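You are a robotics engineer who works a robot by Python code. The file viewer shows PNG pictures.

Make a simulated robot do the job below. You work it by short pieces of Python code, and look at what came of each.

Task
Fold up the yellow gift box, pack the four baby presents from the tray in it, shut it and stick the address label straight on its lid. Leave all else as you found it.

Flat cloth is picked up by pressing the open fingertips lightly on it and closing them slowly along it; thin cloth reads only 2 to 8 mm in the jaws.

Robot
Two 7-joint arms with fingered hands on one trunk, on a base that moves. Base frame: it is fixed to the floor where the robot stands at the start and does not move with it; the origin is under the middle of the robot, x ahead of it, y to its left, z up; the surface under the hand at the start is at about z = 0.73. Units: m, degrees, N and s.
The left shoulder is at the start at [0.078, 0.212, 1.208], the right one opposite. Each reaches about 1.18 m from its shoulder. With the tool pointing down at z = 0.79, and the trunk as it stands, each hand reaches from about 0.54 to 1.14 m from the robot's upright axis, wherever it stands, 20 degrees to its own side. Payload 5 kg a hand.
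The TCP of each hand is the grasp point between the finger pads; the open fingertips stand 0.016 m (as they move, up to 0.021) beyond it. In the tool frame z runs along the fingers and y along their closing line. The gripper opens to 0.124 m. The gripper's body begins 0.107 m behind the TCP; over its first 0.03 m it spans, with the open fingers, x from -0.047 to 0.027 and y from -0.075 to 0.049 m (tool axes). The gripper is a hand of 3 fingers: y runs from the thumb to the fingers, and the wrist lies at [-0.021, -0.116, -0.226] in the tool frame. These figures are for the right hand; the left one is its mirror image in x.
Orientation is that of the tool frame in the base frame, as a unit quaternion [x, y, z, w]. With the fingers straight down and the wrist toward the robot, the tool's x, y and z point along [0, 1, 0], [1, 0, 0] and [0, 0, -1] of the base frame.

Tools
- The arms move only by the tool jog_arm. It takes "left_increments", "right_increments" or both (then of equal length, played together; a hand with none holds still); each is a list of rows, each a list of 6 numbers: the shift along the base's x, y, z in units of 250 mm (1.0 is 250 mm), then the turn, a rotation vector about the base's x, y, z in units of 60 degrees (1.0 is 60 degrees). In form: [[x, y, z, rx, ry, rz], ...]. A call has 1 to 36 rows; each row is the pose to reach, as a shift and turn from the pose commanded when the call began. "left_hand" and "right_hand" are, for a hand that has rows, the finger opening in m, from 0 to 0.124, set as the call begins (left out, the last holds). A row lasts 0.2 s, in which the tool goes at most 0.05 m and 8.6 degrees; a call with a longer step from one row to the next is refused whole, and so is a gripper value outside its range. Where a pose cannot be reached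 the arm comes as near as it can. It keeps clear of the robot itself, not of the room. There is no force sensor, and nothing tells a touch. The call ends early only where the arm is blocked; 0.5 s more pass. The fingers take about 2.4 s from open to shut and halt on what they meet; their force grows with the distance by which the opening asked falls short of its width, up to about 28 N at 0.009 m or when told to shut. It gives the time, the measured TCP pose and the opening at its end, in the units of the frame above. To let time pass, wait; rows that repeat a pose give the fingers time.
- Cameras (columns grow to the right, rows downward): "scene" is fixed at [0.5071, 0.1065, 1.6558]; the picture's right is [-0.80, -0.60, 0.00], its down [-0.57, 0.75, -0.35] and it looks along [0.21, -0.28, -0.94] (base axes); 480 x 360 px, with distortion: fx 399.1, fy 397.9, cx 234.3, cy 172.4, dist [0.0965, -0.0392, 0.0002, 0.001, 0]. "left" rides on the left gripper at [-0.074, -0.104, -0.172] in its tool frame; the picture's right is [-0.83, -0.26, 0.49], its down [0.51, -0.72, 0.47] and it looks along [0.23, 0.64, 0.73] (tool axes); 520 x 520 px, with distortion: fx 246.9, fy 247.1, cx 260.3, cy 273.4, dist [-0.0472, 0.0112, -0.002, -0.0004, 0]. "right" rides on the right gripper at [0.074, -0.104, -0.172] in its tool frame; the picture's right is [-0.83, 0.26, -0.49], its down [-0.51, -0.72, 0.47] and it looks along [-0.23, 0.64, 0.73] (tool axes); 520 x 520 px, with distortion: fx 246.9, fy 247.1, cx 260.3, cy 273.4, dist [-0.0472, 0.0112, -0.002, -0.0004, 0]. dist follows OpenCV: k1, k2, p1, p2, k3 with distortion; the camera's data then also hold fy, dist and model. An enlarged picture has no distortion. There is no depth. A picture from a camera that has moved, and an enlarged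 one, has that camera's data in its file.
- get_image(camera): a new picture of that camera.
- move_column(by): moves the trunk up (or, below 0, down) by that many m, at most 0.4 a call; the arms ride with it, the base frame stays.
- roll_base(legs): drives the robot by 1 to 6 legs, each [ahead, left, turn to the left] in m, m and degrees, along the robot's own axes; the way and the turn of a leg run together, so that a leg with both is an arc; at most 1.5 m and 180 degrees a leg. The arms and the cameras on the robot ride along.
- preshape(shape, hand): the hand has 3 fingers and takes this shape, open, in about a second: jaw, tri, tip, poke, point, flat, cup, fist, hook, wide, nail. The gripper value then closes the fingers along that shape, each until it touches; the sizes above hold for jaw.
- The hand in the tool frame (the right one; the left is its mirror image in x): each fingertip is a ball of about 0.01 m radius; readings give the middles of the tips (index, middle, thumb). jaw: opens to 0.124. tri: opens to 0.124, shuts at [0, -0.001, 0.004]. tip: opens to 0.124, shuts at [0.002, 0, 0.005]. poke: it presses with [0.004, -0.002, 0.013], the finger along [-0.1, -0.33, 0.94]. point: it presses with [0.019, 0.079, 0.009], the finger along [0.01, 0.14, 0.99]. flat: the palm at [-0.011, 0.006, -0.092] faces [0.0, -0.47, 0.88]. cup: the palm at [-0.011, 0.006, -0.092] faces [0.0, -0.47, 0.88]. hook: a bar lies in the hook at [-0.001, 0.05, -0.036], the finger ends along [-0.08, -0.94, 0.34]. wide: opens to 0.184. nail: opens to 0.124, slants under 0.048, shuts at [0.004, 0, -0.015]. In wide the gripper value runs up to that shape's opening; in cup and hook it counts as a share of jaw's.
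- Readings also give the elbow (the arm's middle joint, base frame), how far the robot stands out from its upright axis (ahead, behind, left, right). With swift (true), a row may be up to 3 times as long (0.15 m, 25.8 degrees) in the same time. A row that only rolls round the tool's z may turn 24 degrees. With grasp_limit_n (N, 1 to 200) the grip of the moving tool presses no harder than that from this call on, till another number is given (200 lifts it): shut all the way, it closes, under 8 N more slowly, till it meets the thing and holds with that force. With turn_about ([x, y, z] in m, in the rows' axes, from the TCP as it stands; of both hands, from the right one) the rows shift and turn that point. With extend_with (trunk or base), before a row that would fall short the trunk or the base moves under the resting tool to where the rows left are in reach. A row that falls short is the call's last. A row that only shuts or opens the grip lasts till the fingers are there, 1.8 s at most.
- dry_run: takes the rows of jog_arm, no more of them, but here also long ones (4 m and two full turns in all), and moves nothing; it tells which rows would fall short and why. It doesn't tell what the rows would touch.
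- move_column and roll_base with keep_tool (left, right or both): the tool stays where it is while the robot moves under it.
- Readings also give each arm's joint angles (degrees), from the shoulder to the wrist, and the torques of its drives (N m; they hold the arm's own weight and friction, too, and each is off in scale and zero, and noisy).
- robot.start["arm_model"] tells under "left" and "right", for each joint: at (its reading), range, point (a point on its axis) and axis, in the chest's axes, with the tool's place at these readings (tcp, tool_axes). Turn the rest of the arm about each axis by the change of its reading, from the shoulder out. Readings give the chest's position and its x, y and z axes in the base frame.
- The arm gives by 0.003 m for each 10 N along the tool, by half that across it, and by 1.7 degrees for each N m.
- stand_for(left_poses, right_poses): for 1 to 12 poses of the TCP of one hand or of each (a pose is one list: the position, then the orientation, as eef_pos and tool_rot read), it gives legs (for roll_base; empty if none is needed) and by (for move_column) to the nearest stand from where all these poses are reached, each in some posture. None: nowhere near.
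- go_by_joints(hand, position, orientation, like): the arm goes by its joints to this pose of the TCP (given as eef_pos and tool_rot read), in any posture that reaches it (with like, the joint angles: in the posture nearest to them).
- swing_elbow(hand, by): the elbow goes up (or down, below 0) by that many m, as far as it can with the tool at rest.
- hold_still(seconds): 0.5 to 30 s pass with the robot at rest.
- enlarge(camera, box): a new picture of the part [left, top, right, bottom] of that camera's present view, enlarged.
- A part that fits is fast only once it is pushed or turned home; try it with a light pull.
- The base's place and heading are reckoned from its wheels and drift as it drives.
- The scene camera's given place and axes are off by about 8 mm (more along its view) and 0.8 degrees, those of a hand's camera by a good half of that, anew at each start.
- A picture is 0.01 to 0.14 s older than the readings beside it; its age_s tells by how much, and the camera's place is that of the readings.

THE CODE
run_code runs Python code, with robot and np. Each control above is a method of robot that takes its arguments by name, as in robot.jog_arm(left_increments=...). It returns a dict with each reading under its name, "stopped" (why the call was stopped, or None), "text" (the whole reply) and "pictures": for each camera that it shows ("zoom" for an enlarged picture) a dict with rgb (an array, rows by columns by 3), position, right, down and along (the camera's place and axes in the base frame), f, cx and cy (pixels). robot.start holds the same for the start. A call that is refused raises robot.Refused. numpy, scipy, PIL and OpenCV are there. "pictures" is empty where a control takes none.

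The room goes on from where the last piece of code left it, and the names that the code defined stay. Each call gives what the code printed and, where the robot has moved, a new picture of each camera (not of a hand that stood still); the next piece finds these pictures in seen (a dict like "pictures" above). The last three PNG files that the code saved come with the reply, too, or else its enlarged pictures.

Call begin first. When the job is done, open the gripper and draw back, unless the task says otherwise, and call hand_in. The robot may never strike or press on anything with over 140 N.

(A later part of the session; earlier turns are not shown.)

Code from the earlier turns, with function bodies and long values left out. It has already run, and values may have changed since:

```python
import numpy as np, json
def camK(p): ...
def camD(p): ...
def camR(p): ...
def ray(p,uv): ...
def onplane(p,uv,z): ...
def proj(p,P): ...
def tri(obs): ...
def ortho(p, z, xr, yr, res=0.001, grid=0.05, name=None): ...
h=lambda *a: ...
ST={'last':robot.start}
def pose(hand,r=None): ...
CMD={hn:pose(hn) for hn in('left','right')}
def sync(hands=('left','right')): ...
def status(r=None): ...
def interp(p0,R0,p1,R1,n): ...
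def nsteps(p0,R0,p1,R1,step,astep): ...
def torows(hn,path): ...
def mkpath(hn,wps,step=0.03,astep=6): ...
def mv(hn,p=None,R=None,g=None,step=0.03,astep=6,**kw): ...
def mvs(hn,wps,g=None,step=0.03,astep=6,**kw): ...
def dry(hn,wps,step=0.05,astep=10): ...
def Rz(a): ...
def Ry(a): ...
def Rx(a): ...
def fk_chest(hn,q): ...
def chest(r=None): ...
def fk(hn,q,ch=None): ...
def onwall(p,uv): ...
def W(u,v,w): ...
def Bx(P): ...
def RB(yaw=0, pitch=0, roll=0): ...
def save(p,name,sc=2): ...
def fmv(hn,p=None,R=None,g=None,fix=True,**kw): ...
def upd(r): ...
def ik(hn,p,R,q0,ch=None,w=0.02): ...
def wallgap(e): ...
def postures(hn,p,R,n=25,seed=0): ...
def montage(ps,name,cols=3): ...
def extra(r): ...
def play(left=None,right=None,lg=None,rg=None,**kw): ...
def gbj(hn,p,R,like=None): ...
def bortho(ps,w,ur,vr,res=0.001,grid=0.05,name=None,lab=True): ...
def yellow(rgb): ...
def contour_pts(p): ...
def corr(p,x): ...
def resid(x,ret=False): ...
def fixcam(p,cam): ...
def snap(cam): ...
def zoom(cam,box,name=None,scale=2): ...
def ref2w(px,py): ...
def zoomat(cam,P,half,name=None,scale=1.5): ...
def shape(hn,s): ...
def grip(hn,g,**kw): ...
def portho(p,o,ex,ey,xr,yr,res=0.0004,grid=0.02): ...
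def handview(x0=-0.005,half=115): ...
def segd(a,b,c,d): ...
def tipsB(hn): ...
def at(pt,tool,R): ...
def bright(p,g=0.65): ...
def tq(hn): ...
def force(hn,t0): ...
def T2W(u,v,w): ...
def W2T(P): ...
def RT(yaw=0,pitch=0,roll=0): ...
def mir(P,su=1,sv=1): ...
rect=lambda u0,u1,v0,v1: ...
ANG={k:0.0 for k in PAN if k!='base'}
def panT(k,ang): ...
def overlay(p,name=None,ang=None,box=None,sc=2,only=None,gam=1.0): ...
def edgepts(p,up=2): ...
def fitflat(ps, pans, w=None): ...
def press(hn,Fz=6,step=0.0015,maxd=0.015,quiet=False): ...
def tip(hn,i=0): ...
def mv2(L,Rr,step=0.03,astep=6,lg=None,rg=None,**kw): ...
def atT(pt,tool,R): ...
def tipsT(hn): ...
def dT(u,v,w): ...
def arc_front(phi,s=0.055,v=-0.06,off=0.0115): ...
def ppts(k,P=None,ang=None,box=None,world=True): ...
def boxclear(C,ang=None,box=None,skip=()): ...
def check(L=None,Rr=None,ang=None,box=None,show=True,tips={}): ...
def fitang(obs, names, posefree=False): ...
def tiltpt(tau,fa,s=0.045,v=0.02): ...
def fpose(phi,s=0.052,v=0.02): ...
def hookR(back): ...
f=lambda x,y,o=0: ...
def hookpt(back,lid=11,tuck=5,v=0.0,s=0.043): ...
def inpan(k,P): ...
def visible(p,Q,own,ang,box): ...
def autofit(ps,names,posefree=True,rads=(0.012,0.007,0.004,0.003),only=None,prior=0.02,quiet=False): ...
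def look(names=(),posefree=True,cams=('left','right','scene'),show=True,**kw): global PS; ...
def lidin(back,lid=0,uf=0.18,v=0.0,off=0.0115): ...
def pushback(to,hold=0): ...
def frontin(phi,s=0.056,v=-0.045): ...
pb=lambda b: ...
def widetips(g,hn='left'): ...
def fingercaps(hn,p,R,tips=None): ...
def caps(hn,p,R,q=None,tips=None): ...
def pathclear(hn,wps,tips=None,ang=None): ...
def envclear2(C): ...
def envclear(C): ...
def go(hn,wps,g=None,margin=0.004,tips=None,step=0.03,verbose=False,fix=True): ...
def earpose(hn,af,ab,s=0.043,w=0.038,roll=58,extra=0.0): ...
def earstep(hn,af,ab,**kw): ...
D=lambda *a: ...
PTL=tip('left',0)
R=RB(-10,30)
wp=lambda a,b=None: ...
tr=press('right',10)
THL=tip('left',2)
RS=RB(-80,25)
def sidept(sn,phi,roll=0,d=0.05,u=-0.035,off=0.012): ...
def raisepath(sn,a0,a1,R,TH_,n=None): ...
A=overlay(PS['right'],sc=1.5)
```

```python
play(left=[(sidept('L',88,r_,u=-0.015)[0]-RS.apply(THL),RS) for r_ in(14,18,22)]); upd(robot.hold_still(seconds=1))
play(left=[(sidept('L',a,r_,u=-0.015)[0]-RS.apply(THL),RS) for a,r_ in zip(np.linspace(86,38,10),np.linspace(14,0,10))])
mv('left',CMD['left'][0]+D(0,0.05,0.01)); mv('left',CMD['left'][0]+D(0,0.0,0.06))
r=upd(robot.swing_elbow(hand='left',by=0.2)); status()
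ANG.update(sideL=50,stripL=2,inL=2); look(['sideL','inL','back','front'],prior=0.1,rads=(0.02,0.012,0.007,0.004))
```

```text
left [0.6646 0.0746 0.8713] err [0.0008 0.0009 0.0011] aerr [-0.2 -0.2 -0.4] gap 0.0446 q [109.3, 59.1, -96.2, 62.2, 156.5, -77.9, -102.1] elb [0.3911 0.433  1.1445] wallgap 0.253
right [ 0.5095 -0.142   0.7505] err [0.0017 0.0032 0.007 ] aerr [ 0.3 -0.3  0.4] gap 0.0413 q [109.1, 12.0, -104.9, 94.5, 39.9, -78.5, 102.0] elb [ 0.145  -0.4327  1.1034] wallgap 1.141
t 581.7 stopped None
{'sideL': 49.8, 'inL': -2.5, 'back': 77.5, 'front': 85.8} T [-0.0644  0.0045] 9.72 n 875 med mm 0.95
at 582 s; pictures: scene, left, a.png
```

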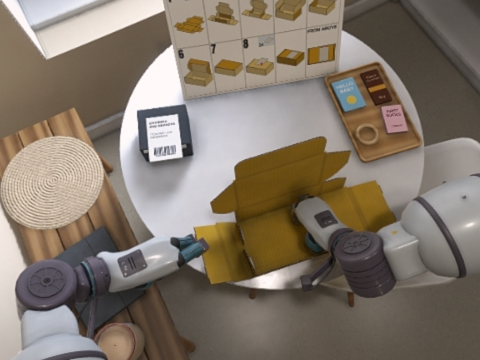

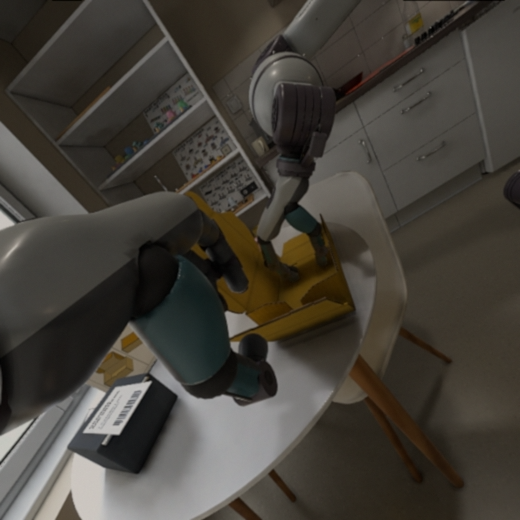

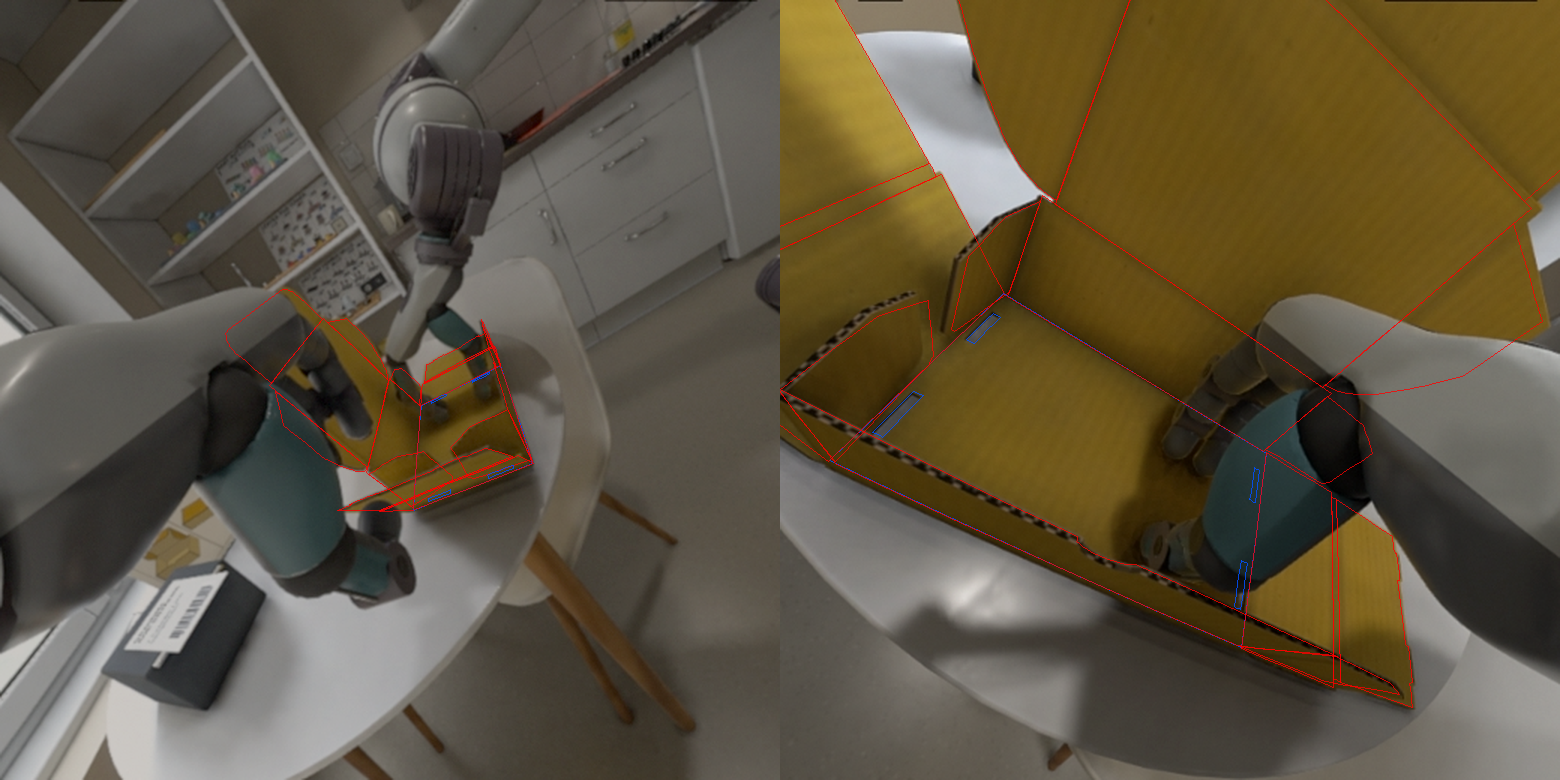

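```python
r=upd(robot.swing_elbow(hand='left',by=-0.08)); status()
shape('left','jaw'); play(lg=0.053); upd(robot.hold_still(seconds=0.5))
def jawtips(g,hn):
    y=g/2+0.0102; t=np.array([[-0.008,y,0.005],[0.015,y,0.005],[0,-y,0.003]]); return t if hn=='left' else t*[-1,1,1]
def rollpose(sn,phi,ro,pitch=None,g=0.053,d=0.047,yaw=82,tw=None,tv=0.1205,u=-0.002):
    sv=1 if sn=='L' else -1; hn='left' if sn=='L' else 'right'
    P,a=sidept(sn,phi,ro,d=d,u=u); Fb=Bx(P)
    if tw is not None:
        dv=(tv-sv*Fb[1])/np.sin(np.radians(yaw)); dw=Fb[2]-tw; g=np.hypot(dv,dw)-0.0204; pitch=np.degrees(np.arctan2(dw,dv))+1.5
    t=jawtips(g,hn); R=RB(-sv*yaw,pitch)
    return P-R.apply((t[0]+t[1])/2),R,g,t,a
SEQ=[(42,0,45),(60,8,42),(88,14,34),(90,50,30),(90,88,28)]
for phi,ro,pi in SEQ:
    p,R,g,t,a=rollpose('L',phi,ro,pi); a['sideL']=max(a['sideL'],50); print(phi,ro,[Bx(p+R.apply(x)).round(3).tolist() for x in t[[0,2]]]); check((p,R),None,a,tips={'left':t})
for ro,tw in[(90,0.052),(115,0.046),(135,0.04),(160,0.032),(180,0.028)]:
    p,R,g,t,a=rollpose('L',90,ro,tw=tw); print(ro,round(g,3),[Bx(p+R.apply(x)).round(3).tolist() for x in t[[0,2]]]); check((p,R),None,a,tips={'left':t})
print(dry('left',[rollpose('L',*s_)[:2] for s_ in SEQ]+[rollpose('L',90,180,tw=0.028)[:2]]))
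```

```text
left [0.6647 0.0746 0.8714] err [0.0009 0.0009 0.0012] aerr [-0.2 -0.2 -0.4] gap 0.0446 q [88.3, 56.5, -58.3, 62.1, 135.3, -84.8, -91.9] elb [0.3716 0.434  1.0662] wallgap 0.261
right [ 0.5097 -0.1424  0.7505] err [0.0019 0.0028 0.007 ] aerr [ 0.5 -0.1  0.3] gap 0.0413 q [109.0, 12.0, -104.9, 94.4, 39.9, -78.5, 102.0] elb [ 0.145  -0.4327  1.1034] wallgap 1.141
t 583.4 stopped None
jaw [[-0.0081, 0.0689, 0.0049], [0.0141, 0.066, 0.0053], [-0.0011, -0.0716, 0.003]] 0.1185 None
42 0 [[-0.013, 0.205, 0.075], [-0.013, 0.259, 0.024]]
  left q=[83, 45, -54, 35, 147, -100, -109] elbz=1.00 env 0.085 wrist/wall box [(0.015, 'index0', 'inL'), (0.017, 'middle0', 'inL')]
  right env 0.091 palm/table box [(-0.0, 'thumb0', 'front'), (0.006, 'middle0', 'back')] | hands 0.185 ('index0', 'cam')
60 8 [[-0.013, 0.172, 0.106], [-0.013, 0.229, 0.059]]
  left q=[81, 50, -54, 51, 147, -91, -102] elbz=1.01 env 0.101 fore/wall box [(0.019, 'index0', 'inL'), (0.025, 'middle0', 'inL')]
  right env 0.091 palm/table box [(-0.0, 'thumb0', 'front'), (0.006, 'middle0', 'back')] | hands 0.148 ('index0', 'cam')
88 14 [[-0.013, 0.11, 0.125], [-0.014, 0.173, 0.086]]
  left q=[82, 54, -56, 68, 142, -79, -94] elbz=1.03 env 0.117 fore/wall box [(0.029, 'index0', 'inL'), (0.032, 'middle0', 'inL')]
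  right env 0.091 palm/table box [(-0.0, 'thumb0', 'front'), (0.006, 'middle0', 'back')] | hands 0.094 ('index0', 'cam')
90 50 [[-0.013, 0.076, 0.116], [-0.014, 0.141, 0.081]]
  left q=[82, 55, -58, 74, 138, -74, -90] elbz=1.03 env 0.116 fore/wall box [(0.044, 'index0', 'inL'), (0.045, 'middle0', 'inL')]
  right env 0.091 palm/table box [(-0.0, 'thumb0', 'front'), (0.006, 'middle0', 'back')] | hands 0.076 ('index', 'palm')
90 88 [[-0.013, 0.056, 0.089], [-0.015, 0.122, 0.056]]
  left q=[81, 54, -60, 75, 136, -71, -90] elbz=1.02 env 0.121 fore/wall box [(0.048, 'thumb0', 'stripL'), (0.052, 'index0', 'inL')]
  right env 0.091 palm/table box [(-0.0, 'thumb0', 'front'), (0.006, 'middle0', 'back')] | hands 0.052 ('middle0', 'palm')
90 0.053 [[-0.013, 0.055, 0.087], [-0.014, 0.12, 0.052]]
  left q=[80, 53, -59, 74, 138, -72, -91] elbz=1.02 env 0.124 fore/wall box [(0.045, 'thumb0', 'stripL'), (0.052, 'index0', 'inL')]
  right env 0.091 palm/table box [(-0.0, 'thumb0', 'front'), (0.006, 'middle0', 'back')] | hands 0.053 ('middle0', 'palm')
115 0.048 [[-0.013, 0.054, 0.065], [-0.015, 0.12, 0.046]]
  left q=[85, 54, -64, 78, 126, -68, -83] elbz=1.04 env 0.121 fore/wall box [(0.038, 'thumb0', 'stripL'), (0.05, 'index0', 'inL')]
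  right env 0.091 palm/table box [(-0.0, 'thumb0', 'front'), (0.006, 'middle0', 'back')] | hands 0.037 ('middle0', 'palm')
135 0.041 [[-0.013, 0.059, 0.049], [-0.014, 0.12, 0.04]]
  left q=[88, 54, -67, 81, 118, -67, -77] elbz=1.05 env 0.123 fore/wall box [(0.032, 'thumb0', 'sideL'), (0.047, 'index0', 'inL')]
  right env 0.091 palm/table box [(-0.0, 'thumb0', 'front'), (0.006, 'middle0', 'back')] | hands 0.037 ('middle0', 'palm')
160 0.026 [[-0.013, 0.073, 0.032], [-0.012, 0.12, 0.033]]
  left q=[90, 53, -71, 82, 110, -67, -72] elbz=1.06 env 0.116 palm/table box [(0.024, 'thumb0', 'stripL'), (0.039, 'index0', 'inL')]
  right env 0.091 palm/table box [(-0.0, 'thumb0', 'front'), (0.006, 'middle0', 'back')] | hands 0.047 ('middle0', 'palm')
180 0.011 [[-0.013, 0.088, 0.024], [-0.01, 0.12, 0.029]]
  left q=[93, 52, -74, 83, 103, -68, -67] elbz=1.07 env 0.106 palm/table box [(0.019, 'thumb0', 'stripL'), (0.031, 'index0', 'stripL')]
  right env 0.091 palm/table box [(-0.0, 'thumb0', 'front'), (0.006, 'middle0', 'back')] | hands 0.041 ('palm', 'palm')
every row is in reach
left fingertips at the last pose, as now bent (base frame): [[0.567, -0.052, 0.753], [0.589, -0.063, 0.753], [0.608, 0.009, 0.763]]
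at 587 s; pictures: scene, left
```

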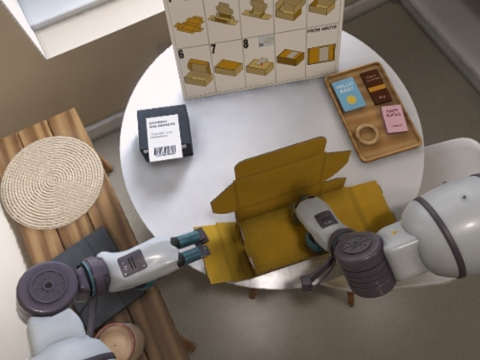

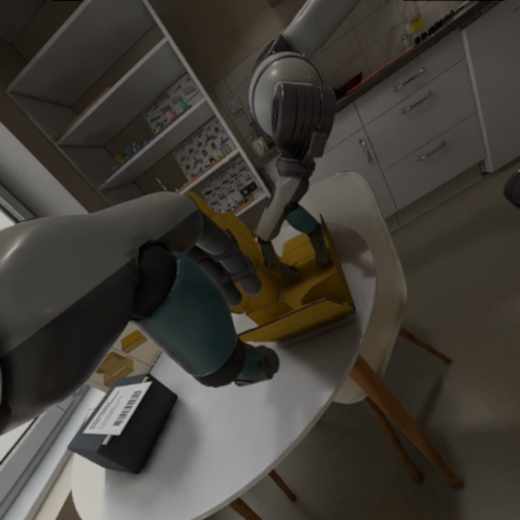

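```python
def rollseq(sn,keys,n=None,**kw):
    out=[]
    for a,b in zip(keys[:-1],keys[1:]):
        m=n or max(1,int(np.ceil(max(abs(b[0]-a[0])/3.5,abs(b[1]-a[1])/6))))
        for k in range(1,m+1):
            x=np.array(a)+(np.array(b)-np.array(a))*k/m; out.append(rollpose(sn,*x,**kw)[:2])
    return out
p,R=rollpose('L',45,0,42)[:2]
go('left',[(p+D(0,0.035,0.03),R),(p+D(0,0.015,0.0),R)],step=0.02,margin=0.0); mv('left',p,R,step=0.01)
play(left=rollseq('L',[(45,0,42),(60,8,40),(88,14,34),(90,55,30)])); print(force('right',tr),tipsB('left'))
ANG.update(sideL=90,stripL=28,inL=28); look(['sideL','inL','back','front'],prior=0.1)
```

```text
[ 1.8  0.1 10. ] [[-0.016   0.0714  0.1147]
 [ 0.009   0.075   0.1143]
 [-0.0162  0.136   0.0786]]
{'sideL': 90.8, 'inL': 27.6, 'back': 77.4, 'front': 87.9} T [-0.0654  0.0032] 9.94 n 626 med mm 0.76
at 595 s; pictures: scene, left, a.png
```

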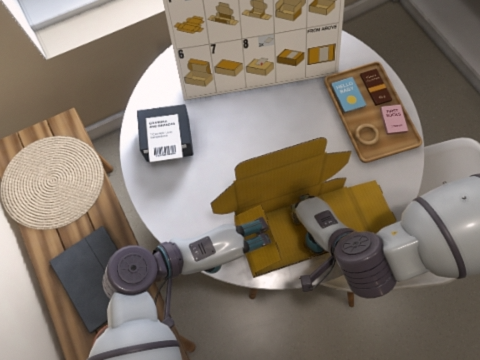

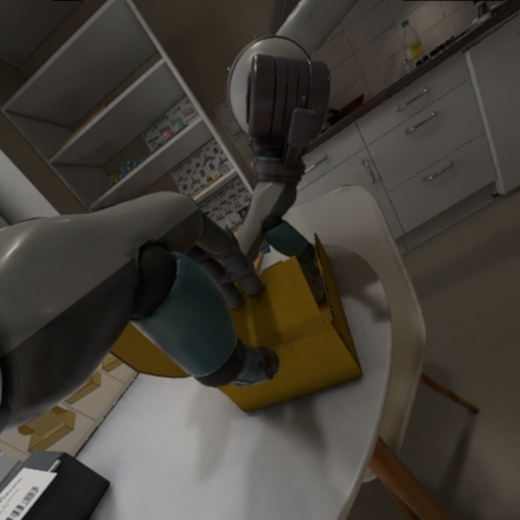

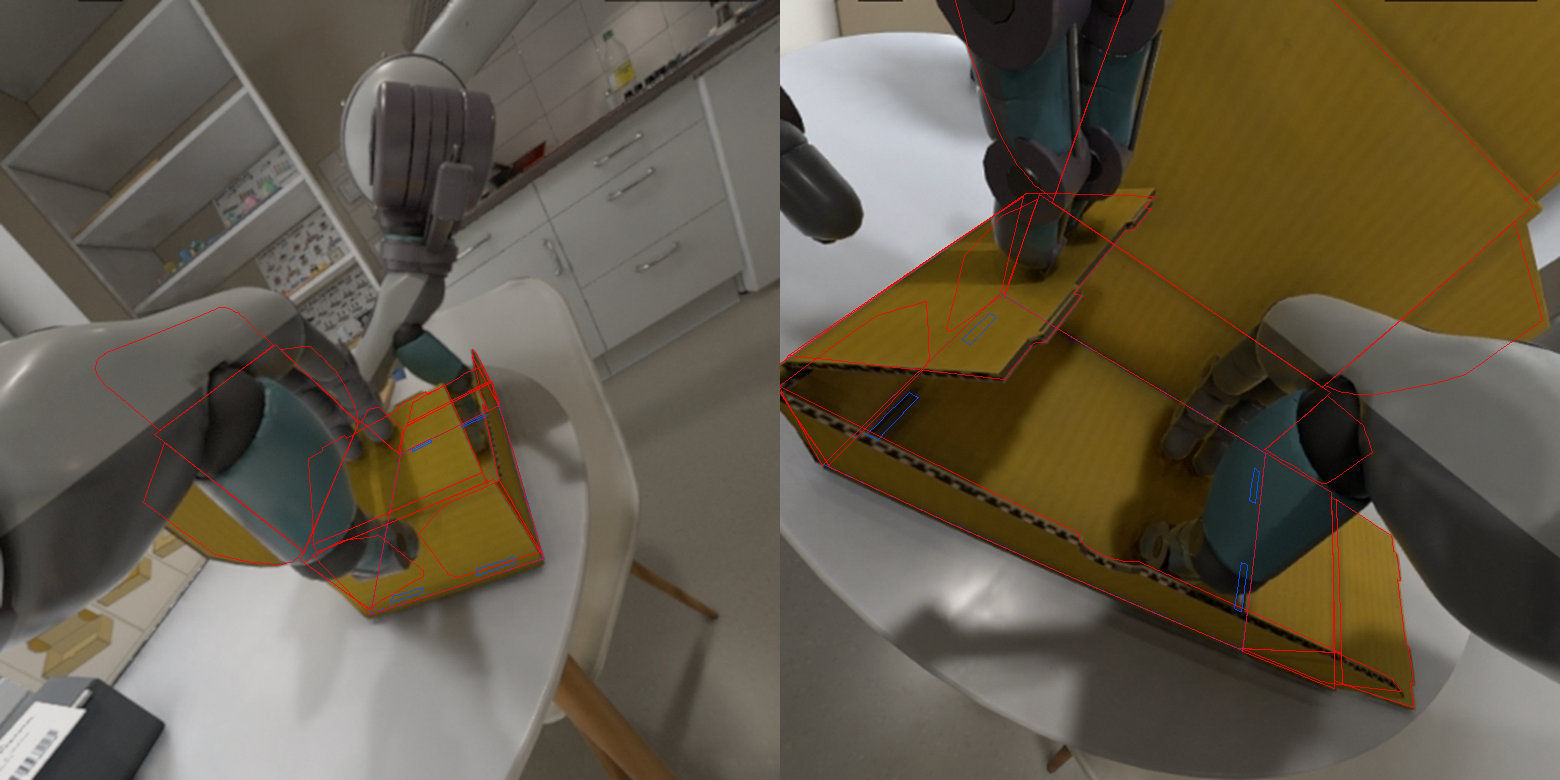

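```python
play(left=rollseq('L',[(90,55,30),(90,88,28)]))
def pinchroll(sn,steps,**kw):
    hn='left' if sn=='L' else 'right'
    for ro,tw in steps:
        p,R,g,t,a=rollpose(sn,90,ro,tw=tw,**kw); g0=ST.get(hn+'g',0.053)
        if abs(g-g0)>=0.0035: ST[hn+'g']=g; r=mv(hn,p,R,g=g,step=0.005,astep=3)
        else: r=mv(hn,p,R,step=0.005,astep=3)
        print(ro,round(g,4),r[hn+'_finger_gap'],tipsB(hn)[[0,2]][:,1:].round(4).tolist())
ST['leftg']=0.053
pinchroll('L',[(100,0.05),(115,0.046),(135,0.04)]); print(force('right',tr))
ANG.update(sideL=90,stripL=68,inL=68); look(['sideL','inL','back','front'],prior=0.1)
```

```text
100 0.0516 0.053 [[0.0523, 0.0805], [0.1208, 0.0508]]
115 0.0482 0.0485 [[0.0572, 0.066], [0.1206, 0.0477]]
135 0.0406 0.0419 [[0.0606, 0.0498], [0.1208, 0.0416]]
[ 0.2 -1.3 10.9]
{'sideL': 89.3, 'inL': 60.0, 'back': 80.2, 'front': 88.0} T [-0.0652  0.0032] 9.95 n 646 med mm 0.79
at 599 s; pictures: scene, left, a.png
```

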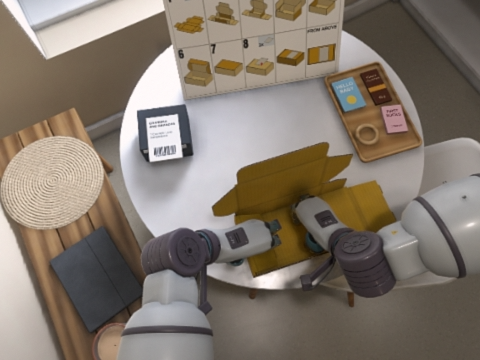

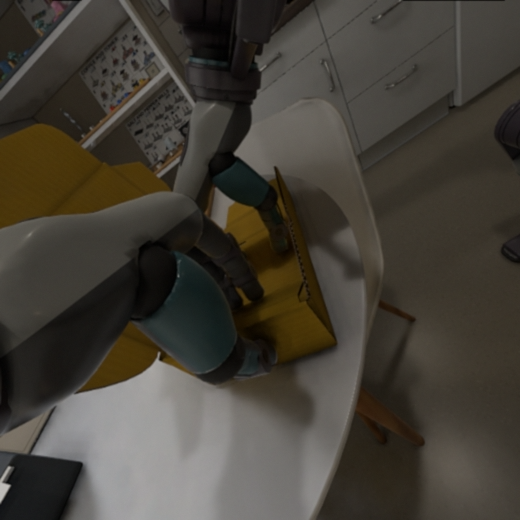

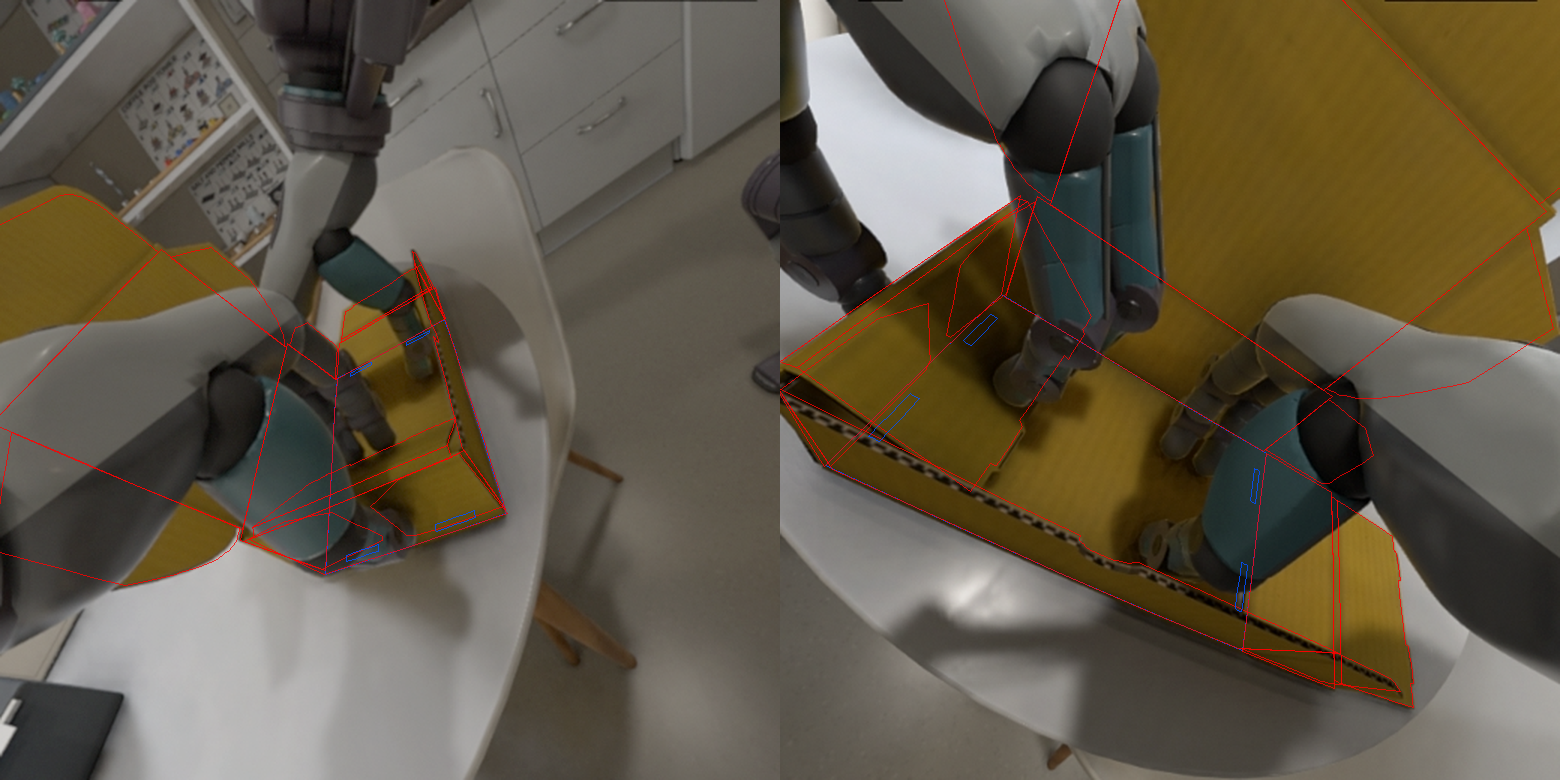

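```python
pinchroll('L',[(147,0.036),(158,0.032),(168,0.029)]); print(force('right',tr))
zA=zoomat('right',W(0,0.095,0.02),110)
pinchroll('L',[(180,0.027)]); grip('left',0.004); print(tipsB('left'))
zB=zoomat('right',W(0,0.095,0.02),110); montage([bright(zA,0.7),bright(zB,0.7)],'b.png',2)
ANG.update(sideL=90,stripL=90,inL=90); look(['sideL','back','front'],prior=0.1)
```

```text
147 0.0342 0.0337 [[0.072, 0.0424], [0.1181, 0.0397]]
158 0.0272 0.0274 [[0.0794, 0.0393], [0.1174, 0.0376]]
168 0.02 0.021 [[0.086, 0.0347], [0.1168, 0.0353]]
[ 0.5 -2.6 10.2]
180 0.0105 0.0163 [[0.0911, 0.0311], [0.1138, 0.0339]]
gap 0.013 [[-0.0091, 0.0097, 0.0032], [0.0157, 0.0136, 0.0041], [0.0, -0.0117, 0.0024]]
[[-0.016   0.092   0.0322]
 [ 0.0091  0.0915  0.0312]
 [-0.0098  0.1143  0.0345]]
{'sideL': 88.3, 'back': 81.4, 'front': 87.6} T [-0.0625 -0.0027] 9.23 n 625 med mm 0.73
at 604 s; pictures: scene, left, b.png, a.png
```

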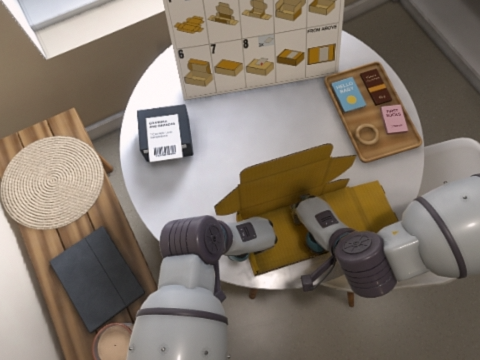

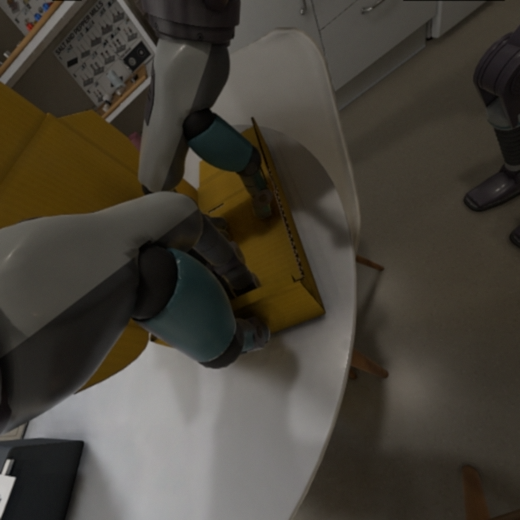

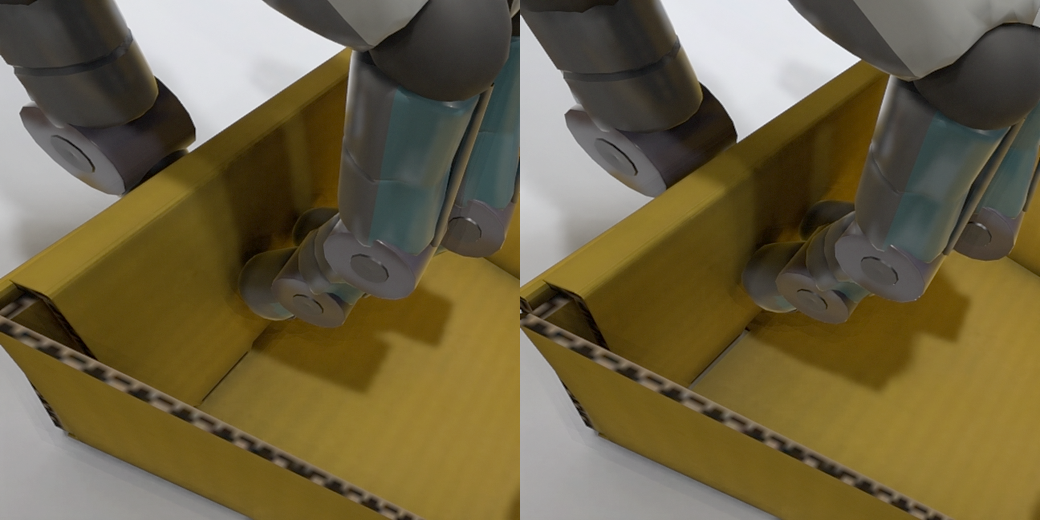

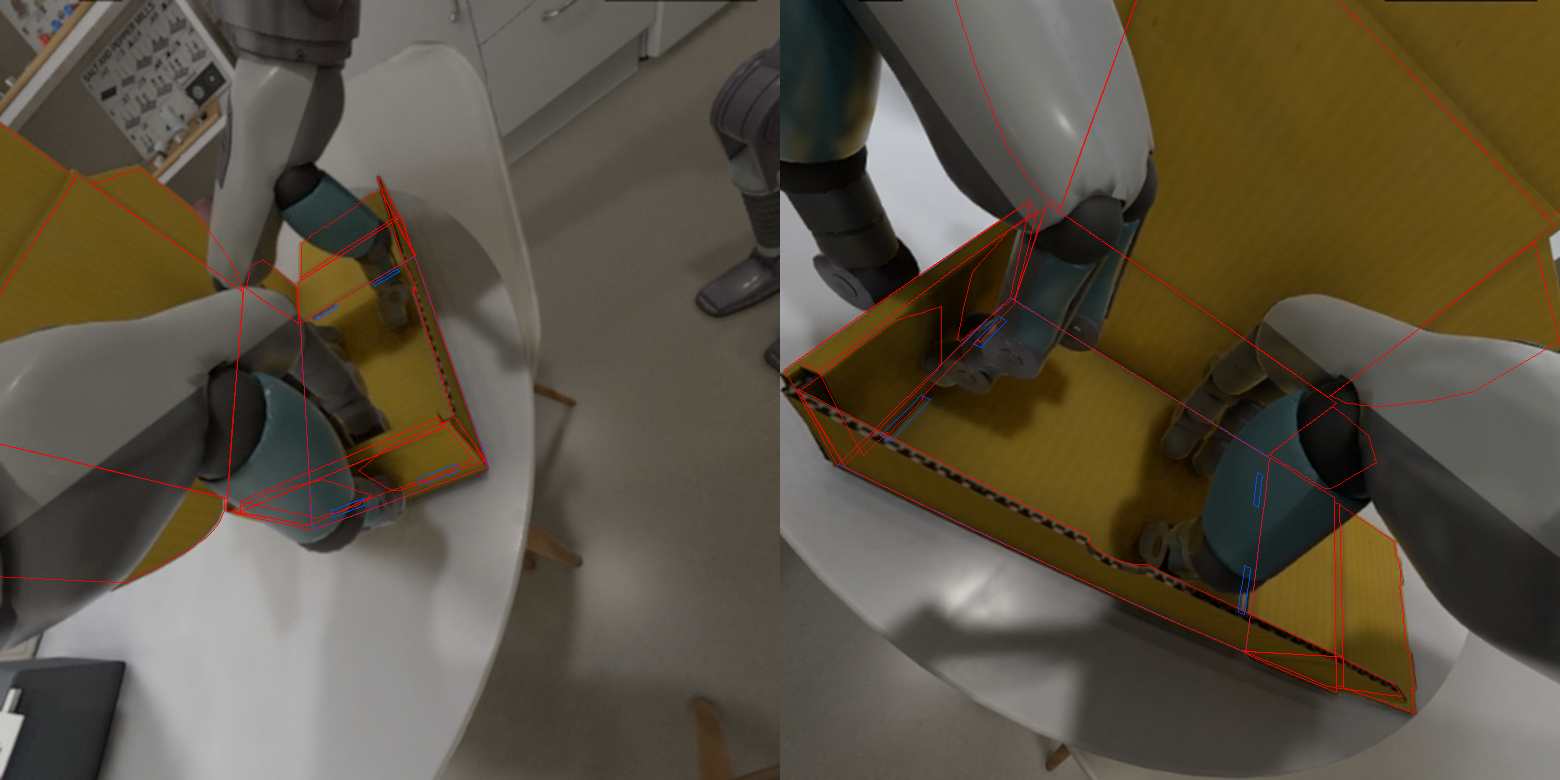

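```python
grip('left',0.045); upd(robot.hold_still(seconds=1))
zB=zoomat('right',W(0,0.095,0.02),110); save(bright(zB,0.7),'b.png',2)
look(['sideL','inL','back','front'],prior=0.1)
```

```text
gap 0.0444 [[-0.0091, 0.0321, 0.0058], [0.0158, 0.0324, 0.0049], [0.0005, -0.0331, 0.0042]]
{'sideL': 88.8, 'inL': 88.6, 'back': 81.4, 'front': 87.9} T [-0.0628 -0.002 ] 9.26 n 640 med mm 0.7
at 607 s; pictures: scene, left, b.png, a.png
```

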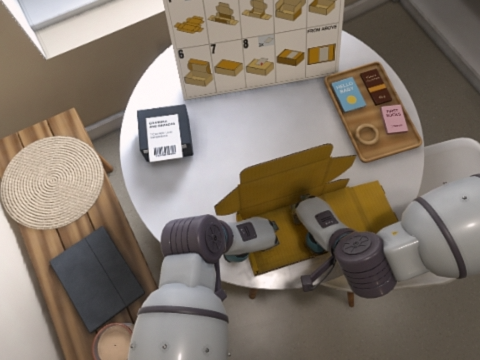

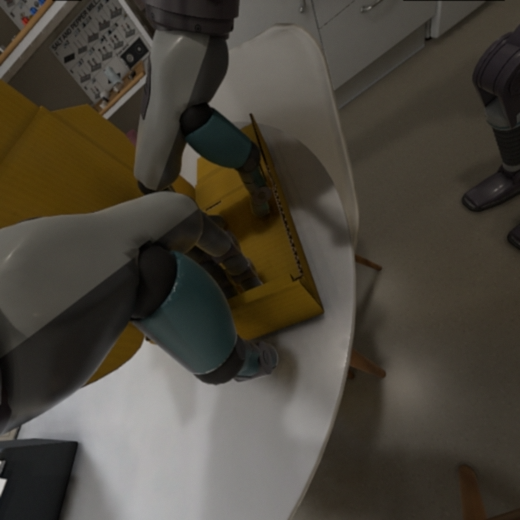

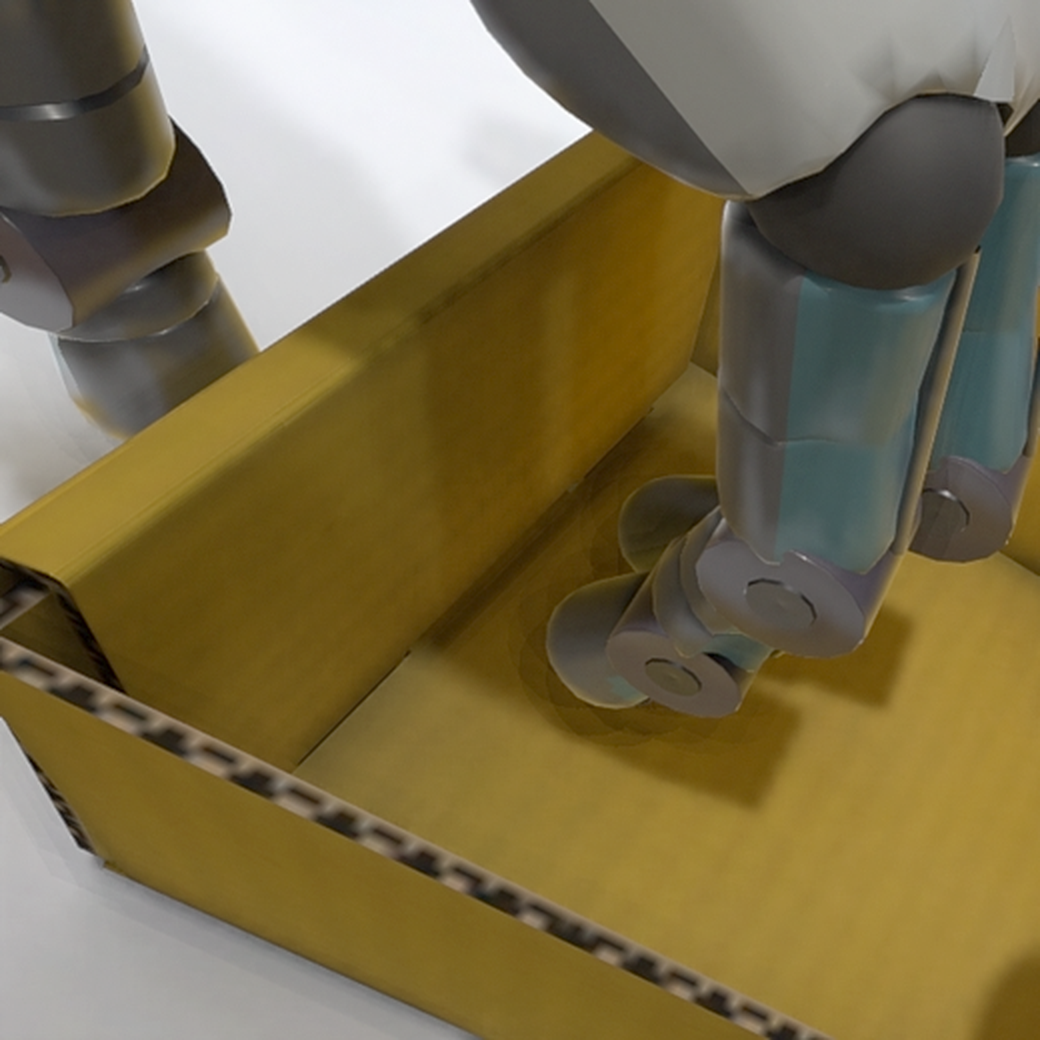

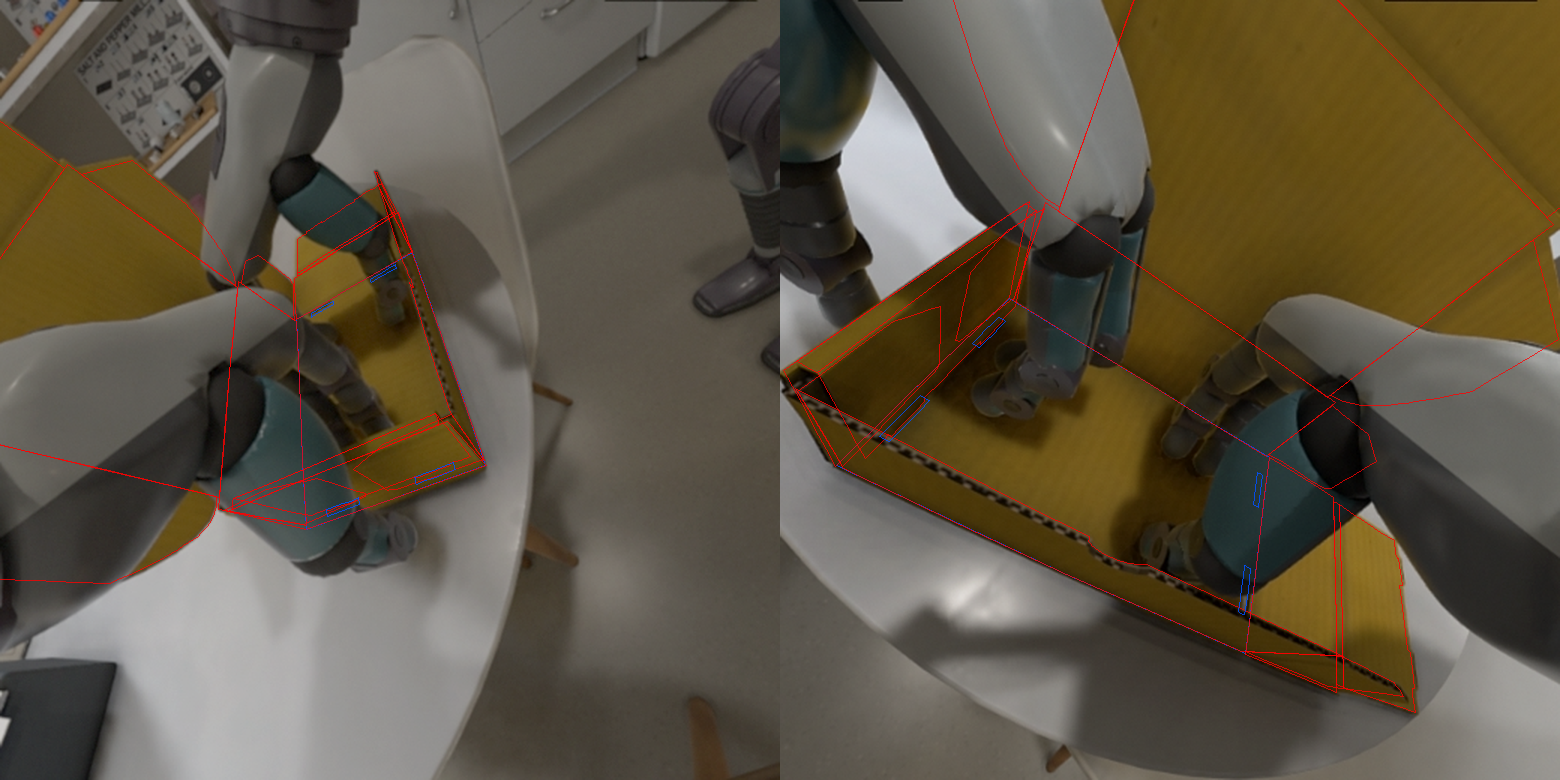

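```python
ANG.update(stripL=90,inL=90,sideL=89.5)
mv('right',CMD['right'][0]+D(0.003,0,0.03),step=0.01); mv('right',CMD['right'][0]+D(0,0,0.08)); go('right',[(W(-0.06,-0.2,0.16),RB(15,5))],margin=0)
mv('left',CMD['left'][0]+[0,0,0.08],step=0.015)
go('left',[(W(-0.06,0.12,0.14),RB(-40,5)),(W(-0.04,0.08,0.13),RB(0,0))],g=0.04,margin=0); status()
look(['front','back','lid','wingL','wingR','feR','beR'],prior=0.1)
for al,ex in[(0,0.023),(0,0),(90,0),(125,0)]:
    p,R,g,t=earpose('right',al,al,extra=ex,roll=48); a=dict(ANG,feR=al,beR=al); check((W(-0.006,-0.012,0.016),RB(0)),(p,R),a,tips={'right':t}); print(al,boxclear(caps('right',p,R,None,t),a)[:4])
```

```text
left [ 0.5462 -0.033   0.8614] err [-0.0007  0.0005 -0.0001] aerr [ 0.  -0.3  0.1] gap 0.0404 q [90.2, 63.6, -69.9, 117.8, 47.6, -64.5, 50.8] elb [0.3545 0.4789 1.0955] wallgap 0.227
right [ 0.3686 -0.2484  0.891 ] err [ 0.0014  0.0007 -0.0005] aerr [ 0.2  0.4 -0.1] gap 0.0391 q [120.5, 37.9, -104.6, 125.9, 39.3, -75.7, 91.7] elb [-0.0084 -0.5805  1.2011] wallgap 1.339
t 617.9 stopped None
{'front': 86.0, 'back': 81.8, 'lid': 2.4, 'wingL': 22.1, 'wingR': 0.8, 'feR': 0.3, 'beR': 0.1} T [-0.0613  0.001 ] 9.02 n 918 med mm 0.79
  left q=[84, 50, -74, 109, 35, -63, 58] elbz=1.02 env 0.095 palm/table box [(-0.002, 'thumb0', 'front'), (0.004, 'middle0', 'back')]
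  right q=[88, 42, -91, 107, 9, -35, 126] elbz=1.01 env 0.014 wrist/chair box [(0.022, 'index0', 'beR'), (0.024, 'thumb0', 'feR')] | hands 0.083 ('cam', 'cam')
0 [(0.011, 'index', 'beR'), (0.012, 'thumb', 'feR'), (0.018, 'middle', 'beR'), (0.022, 'index0', 'beR')]
  left q=[84, 50, -74, 109, 35, -63, 58] elbz=1.02 env 0.095 palm/table box [(-0.002, 'thumb0', 'front'), (0.004, 'middle0', 'back')]
  right q=[89, 44, -91, 109, 10, -35, 126] elbz=1.02 env 0.025 wrist/chair box [(0.019, 'index0', 'beR'), (0.025, 'thumb0', 'feR')] | hands 0.096 ('cam', 'cam')
0 [(-0.008, 'index', 'beR'), (-0.008, 'thumb', 'feR'), (-0.002, 'middle', 'beR'), (0.019, 'index0', 'beR')]
  left q=[84, 50, -74, 109, 35, -63, 58] elbz=1.02 env 0.095 palm/table box [(-0.002, 'thumb0', 'front'), (0.004, 'middle0', 'back')]
  right q=[90, 41, -91, 108, 11, -37, 126] elbz=1.01 env 0.032 wrist/chair box [(0.024, 'index0', 'wingR'), (0.037, 'middle0', 'wingR')] | hands 0.068 ('index', 'index')
90 [(-0.003, 'index', 'beR'), (0.003, 'thumb', 'feR'), (0.01, 'middle', 'sideR'), (0.024, 'index0', 'wingR')]
  left q=[84, 50, -74, 109, 35, -63, 58] elbz=1.02 env 0.095 palm/table box [(-0.002, 'thumb0', 'front'), (0.004, 'middle0', 'back')]
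  right q=[90, 38, -91, 107, 11, -39, 126] elbz=1.00 env 0.039 wrist/chair box [(0.014, 'index0', 'wingR'), (0.02, 'middle0', 'wingR')] | hands 0.042 ('index', 'index')
125 [(0.0, 'index', 'beR'), (0.004, 'thumb', 'feR'), (0.01, 'middle', 'base'), (0.014, 'index0', 'wingR')]
at 618 s; pictures: scene, right, left, a.png
```

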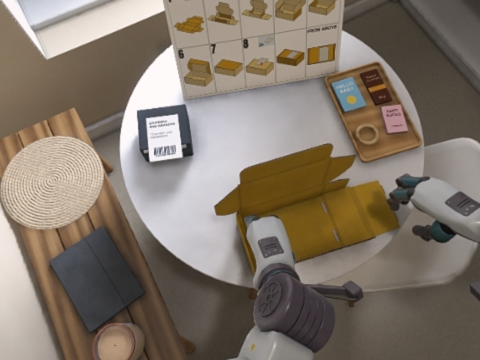

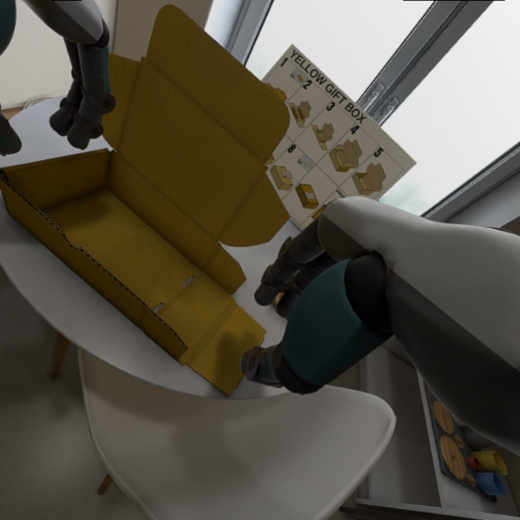

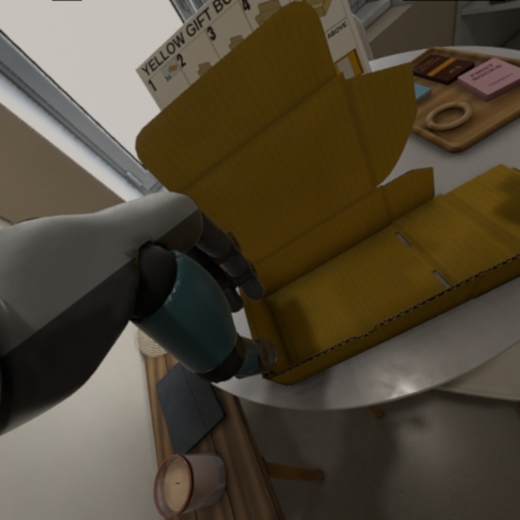

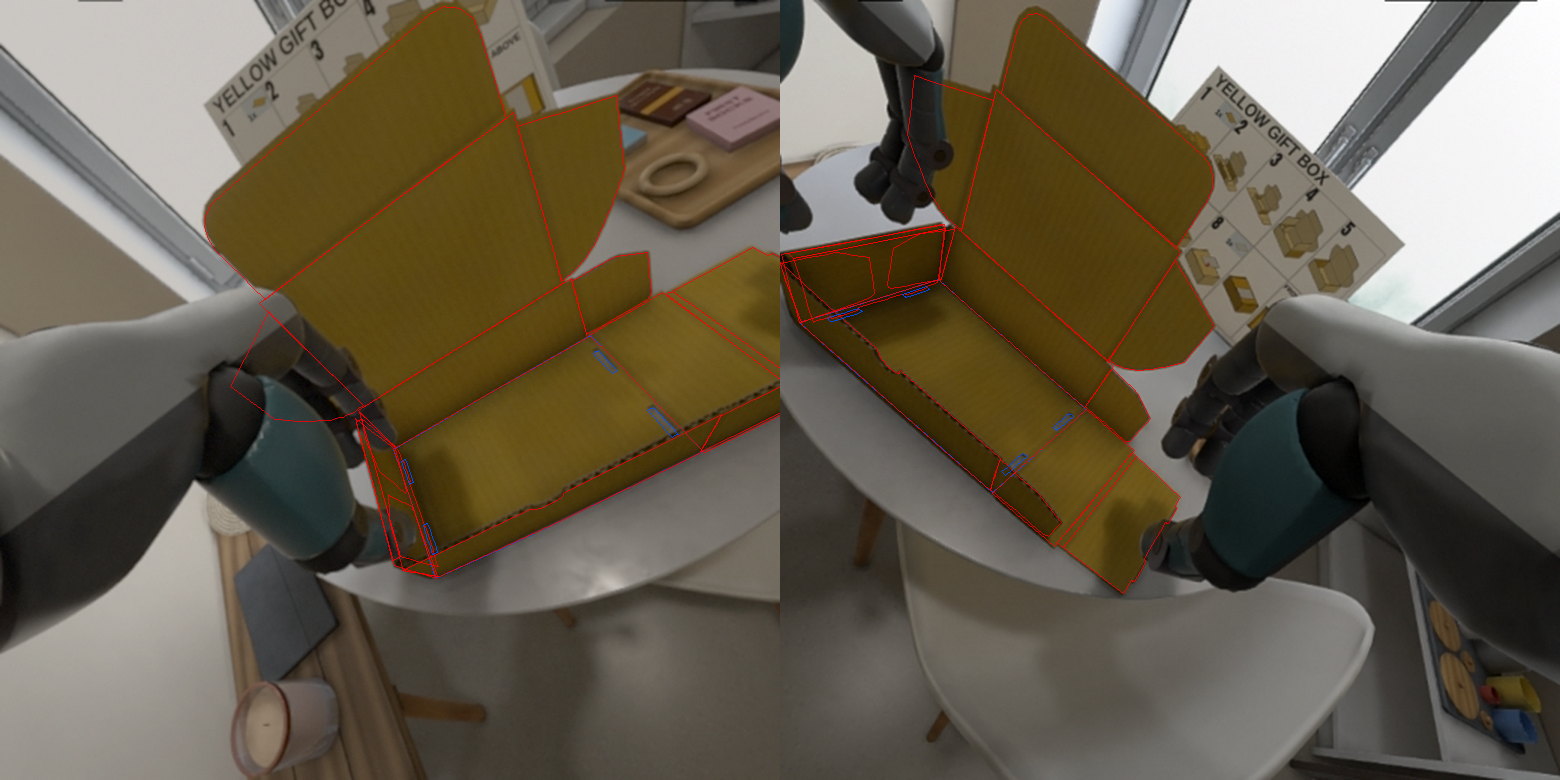

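```python
r=upd(robot.swing_elbow(hand='left',by=-0.12))
RM=RB(0); fmv('left',W(-0.012,-0.012,0.10),RM); fmv('left',W(-0.006,-0.012,0.05),RM,step=0.01); fmv('left',W(-0.0055,-0.012,0.021),RM,step=0.008); tl=press('left',10)
go('right',[(W(-0.05,-0.25,0.17),RB(5,0,15))]); shape('right','wide'); play(rg=0.184)
look(['front','back'],show=False,prior=0.1)
p,R,g,t=earpose('right',0,0,extra=0.023,roll=40,w=0.04)
go('right',[(p+D(0,-0.05,0.06),R),(p+D(0,-0.025,0.012),R),(p,R)],step=0.015,margin=0.002,verbose=True); print(tipsB('right')); status()
look(['front','back'],prior=0.1)
```

```text
press left [(0.0165, 0.0001, 3.0), (0.015, 0.0015, 7.4), (0.0135, 0.0043, 9.1), (0.012, 0.0054, 10.8)] tips w [0.0121 0.0126 0.0143]
wide [[0.009, 0.0995, -0.0173], [-0.0158, 0.096, -0.0134], [-0.0016, -0.101, -0.0176]] 0.1746 None
{'front': 86.6, 'back': 81.7} T [-0.0604 -0.0009] 9.02 n 879 med mm 0.8
right box (0.012, 'index', 'beR', 13) env (0.014, 'middle', 'table') hands (np.float64(0.063), 'cam', 'cam') ikerr 0.0 n 14
[[ 0.1009 -0.1445  0.0444]
 [ 0.1019 -0.1627  0.0272]
 [-0.1036 -0.1516  0.0391]]
left [ 0.5252 -0.1279  0.7494] err [ 0.0009 -0.0006  0.0059] aerr [-0.1 -0.2 -0.3] gap 0.0373 q [64.3, 42.2, -46.8, 109.4, 29.4, -72.5, 41.6] elb [0.3123 0.374  0.9119] wallgap 0.34
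right [ 0.4533 -0.2355  0.7555] err [-0.0004  0.0009  0.0008] aerr [ 0.1 -0.1 -0.1] gap 0.1833 q [92.7, 40.7, -93.4, 108.8, 15.9, -42.8, 119.4] elb [-0.0652 -0.5685  1.0262] wallgap 1.352
t 635.8 stopped None
{'front': 87.2, 'back': 81.4} T [-0.0616 -0.001 ] 9.06 n 720 med mm 0.97
at 636 s; pictures: scene, right, left, a.png
```

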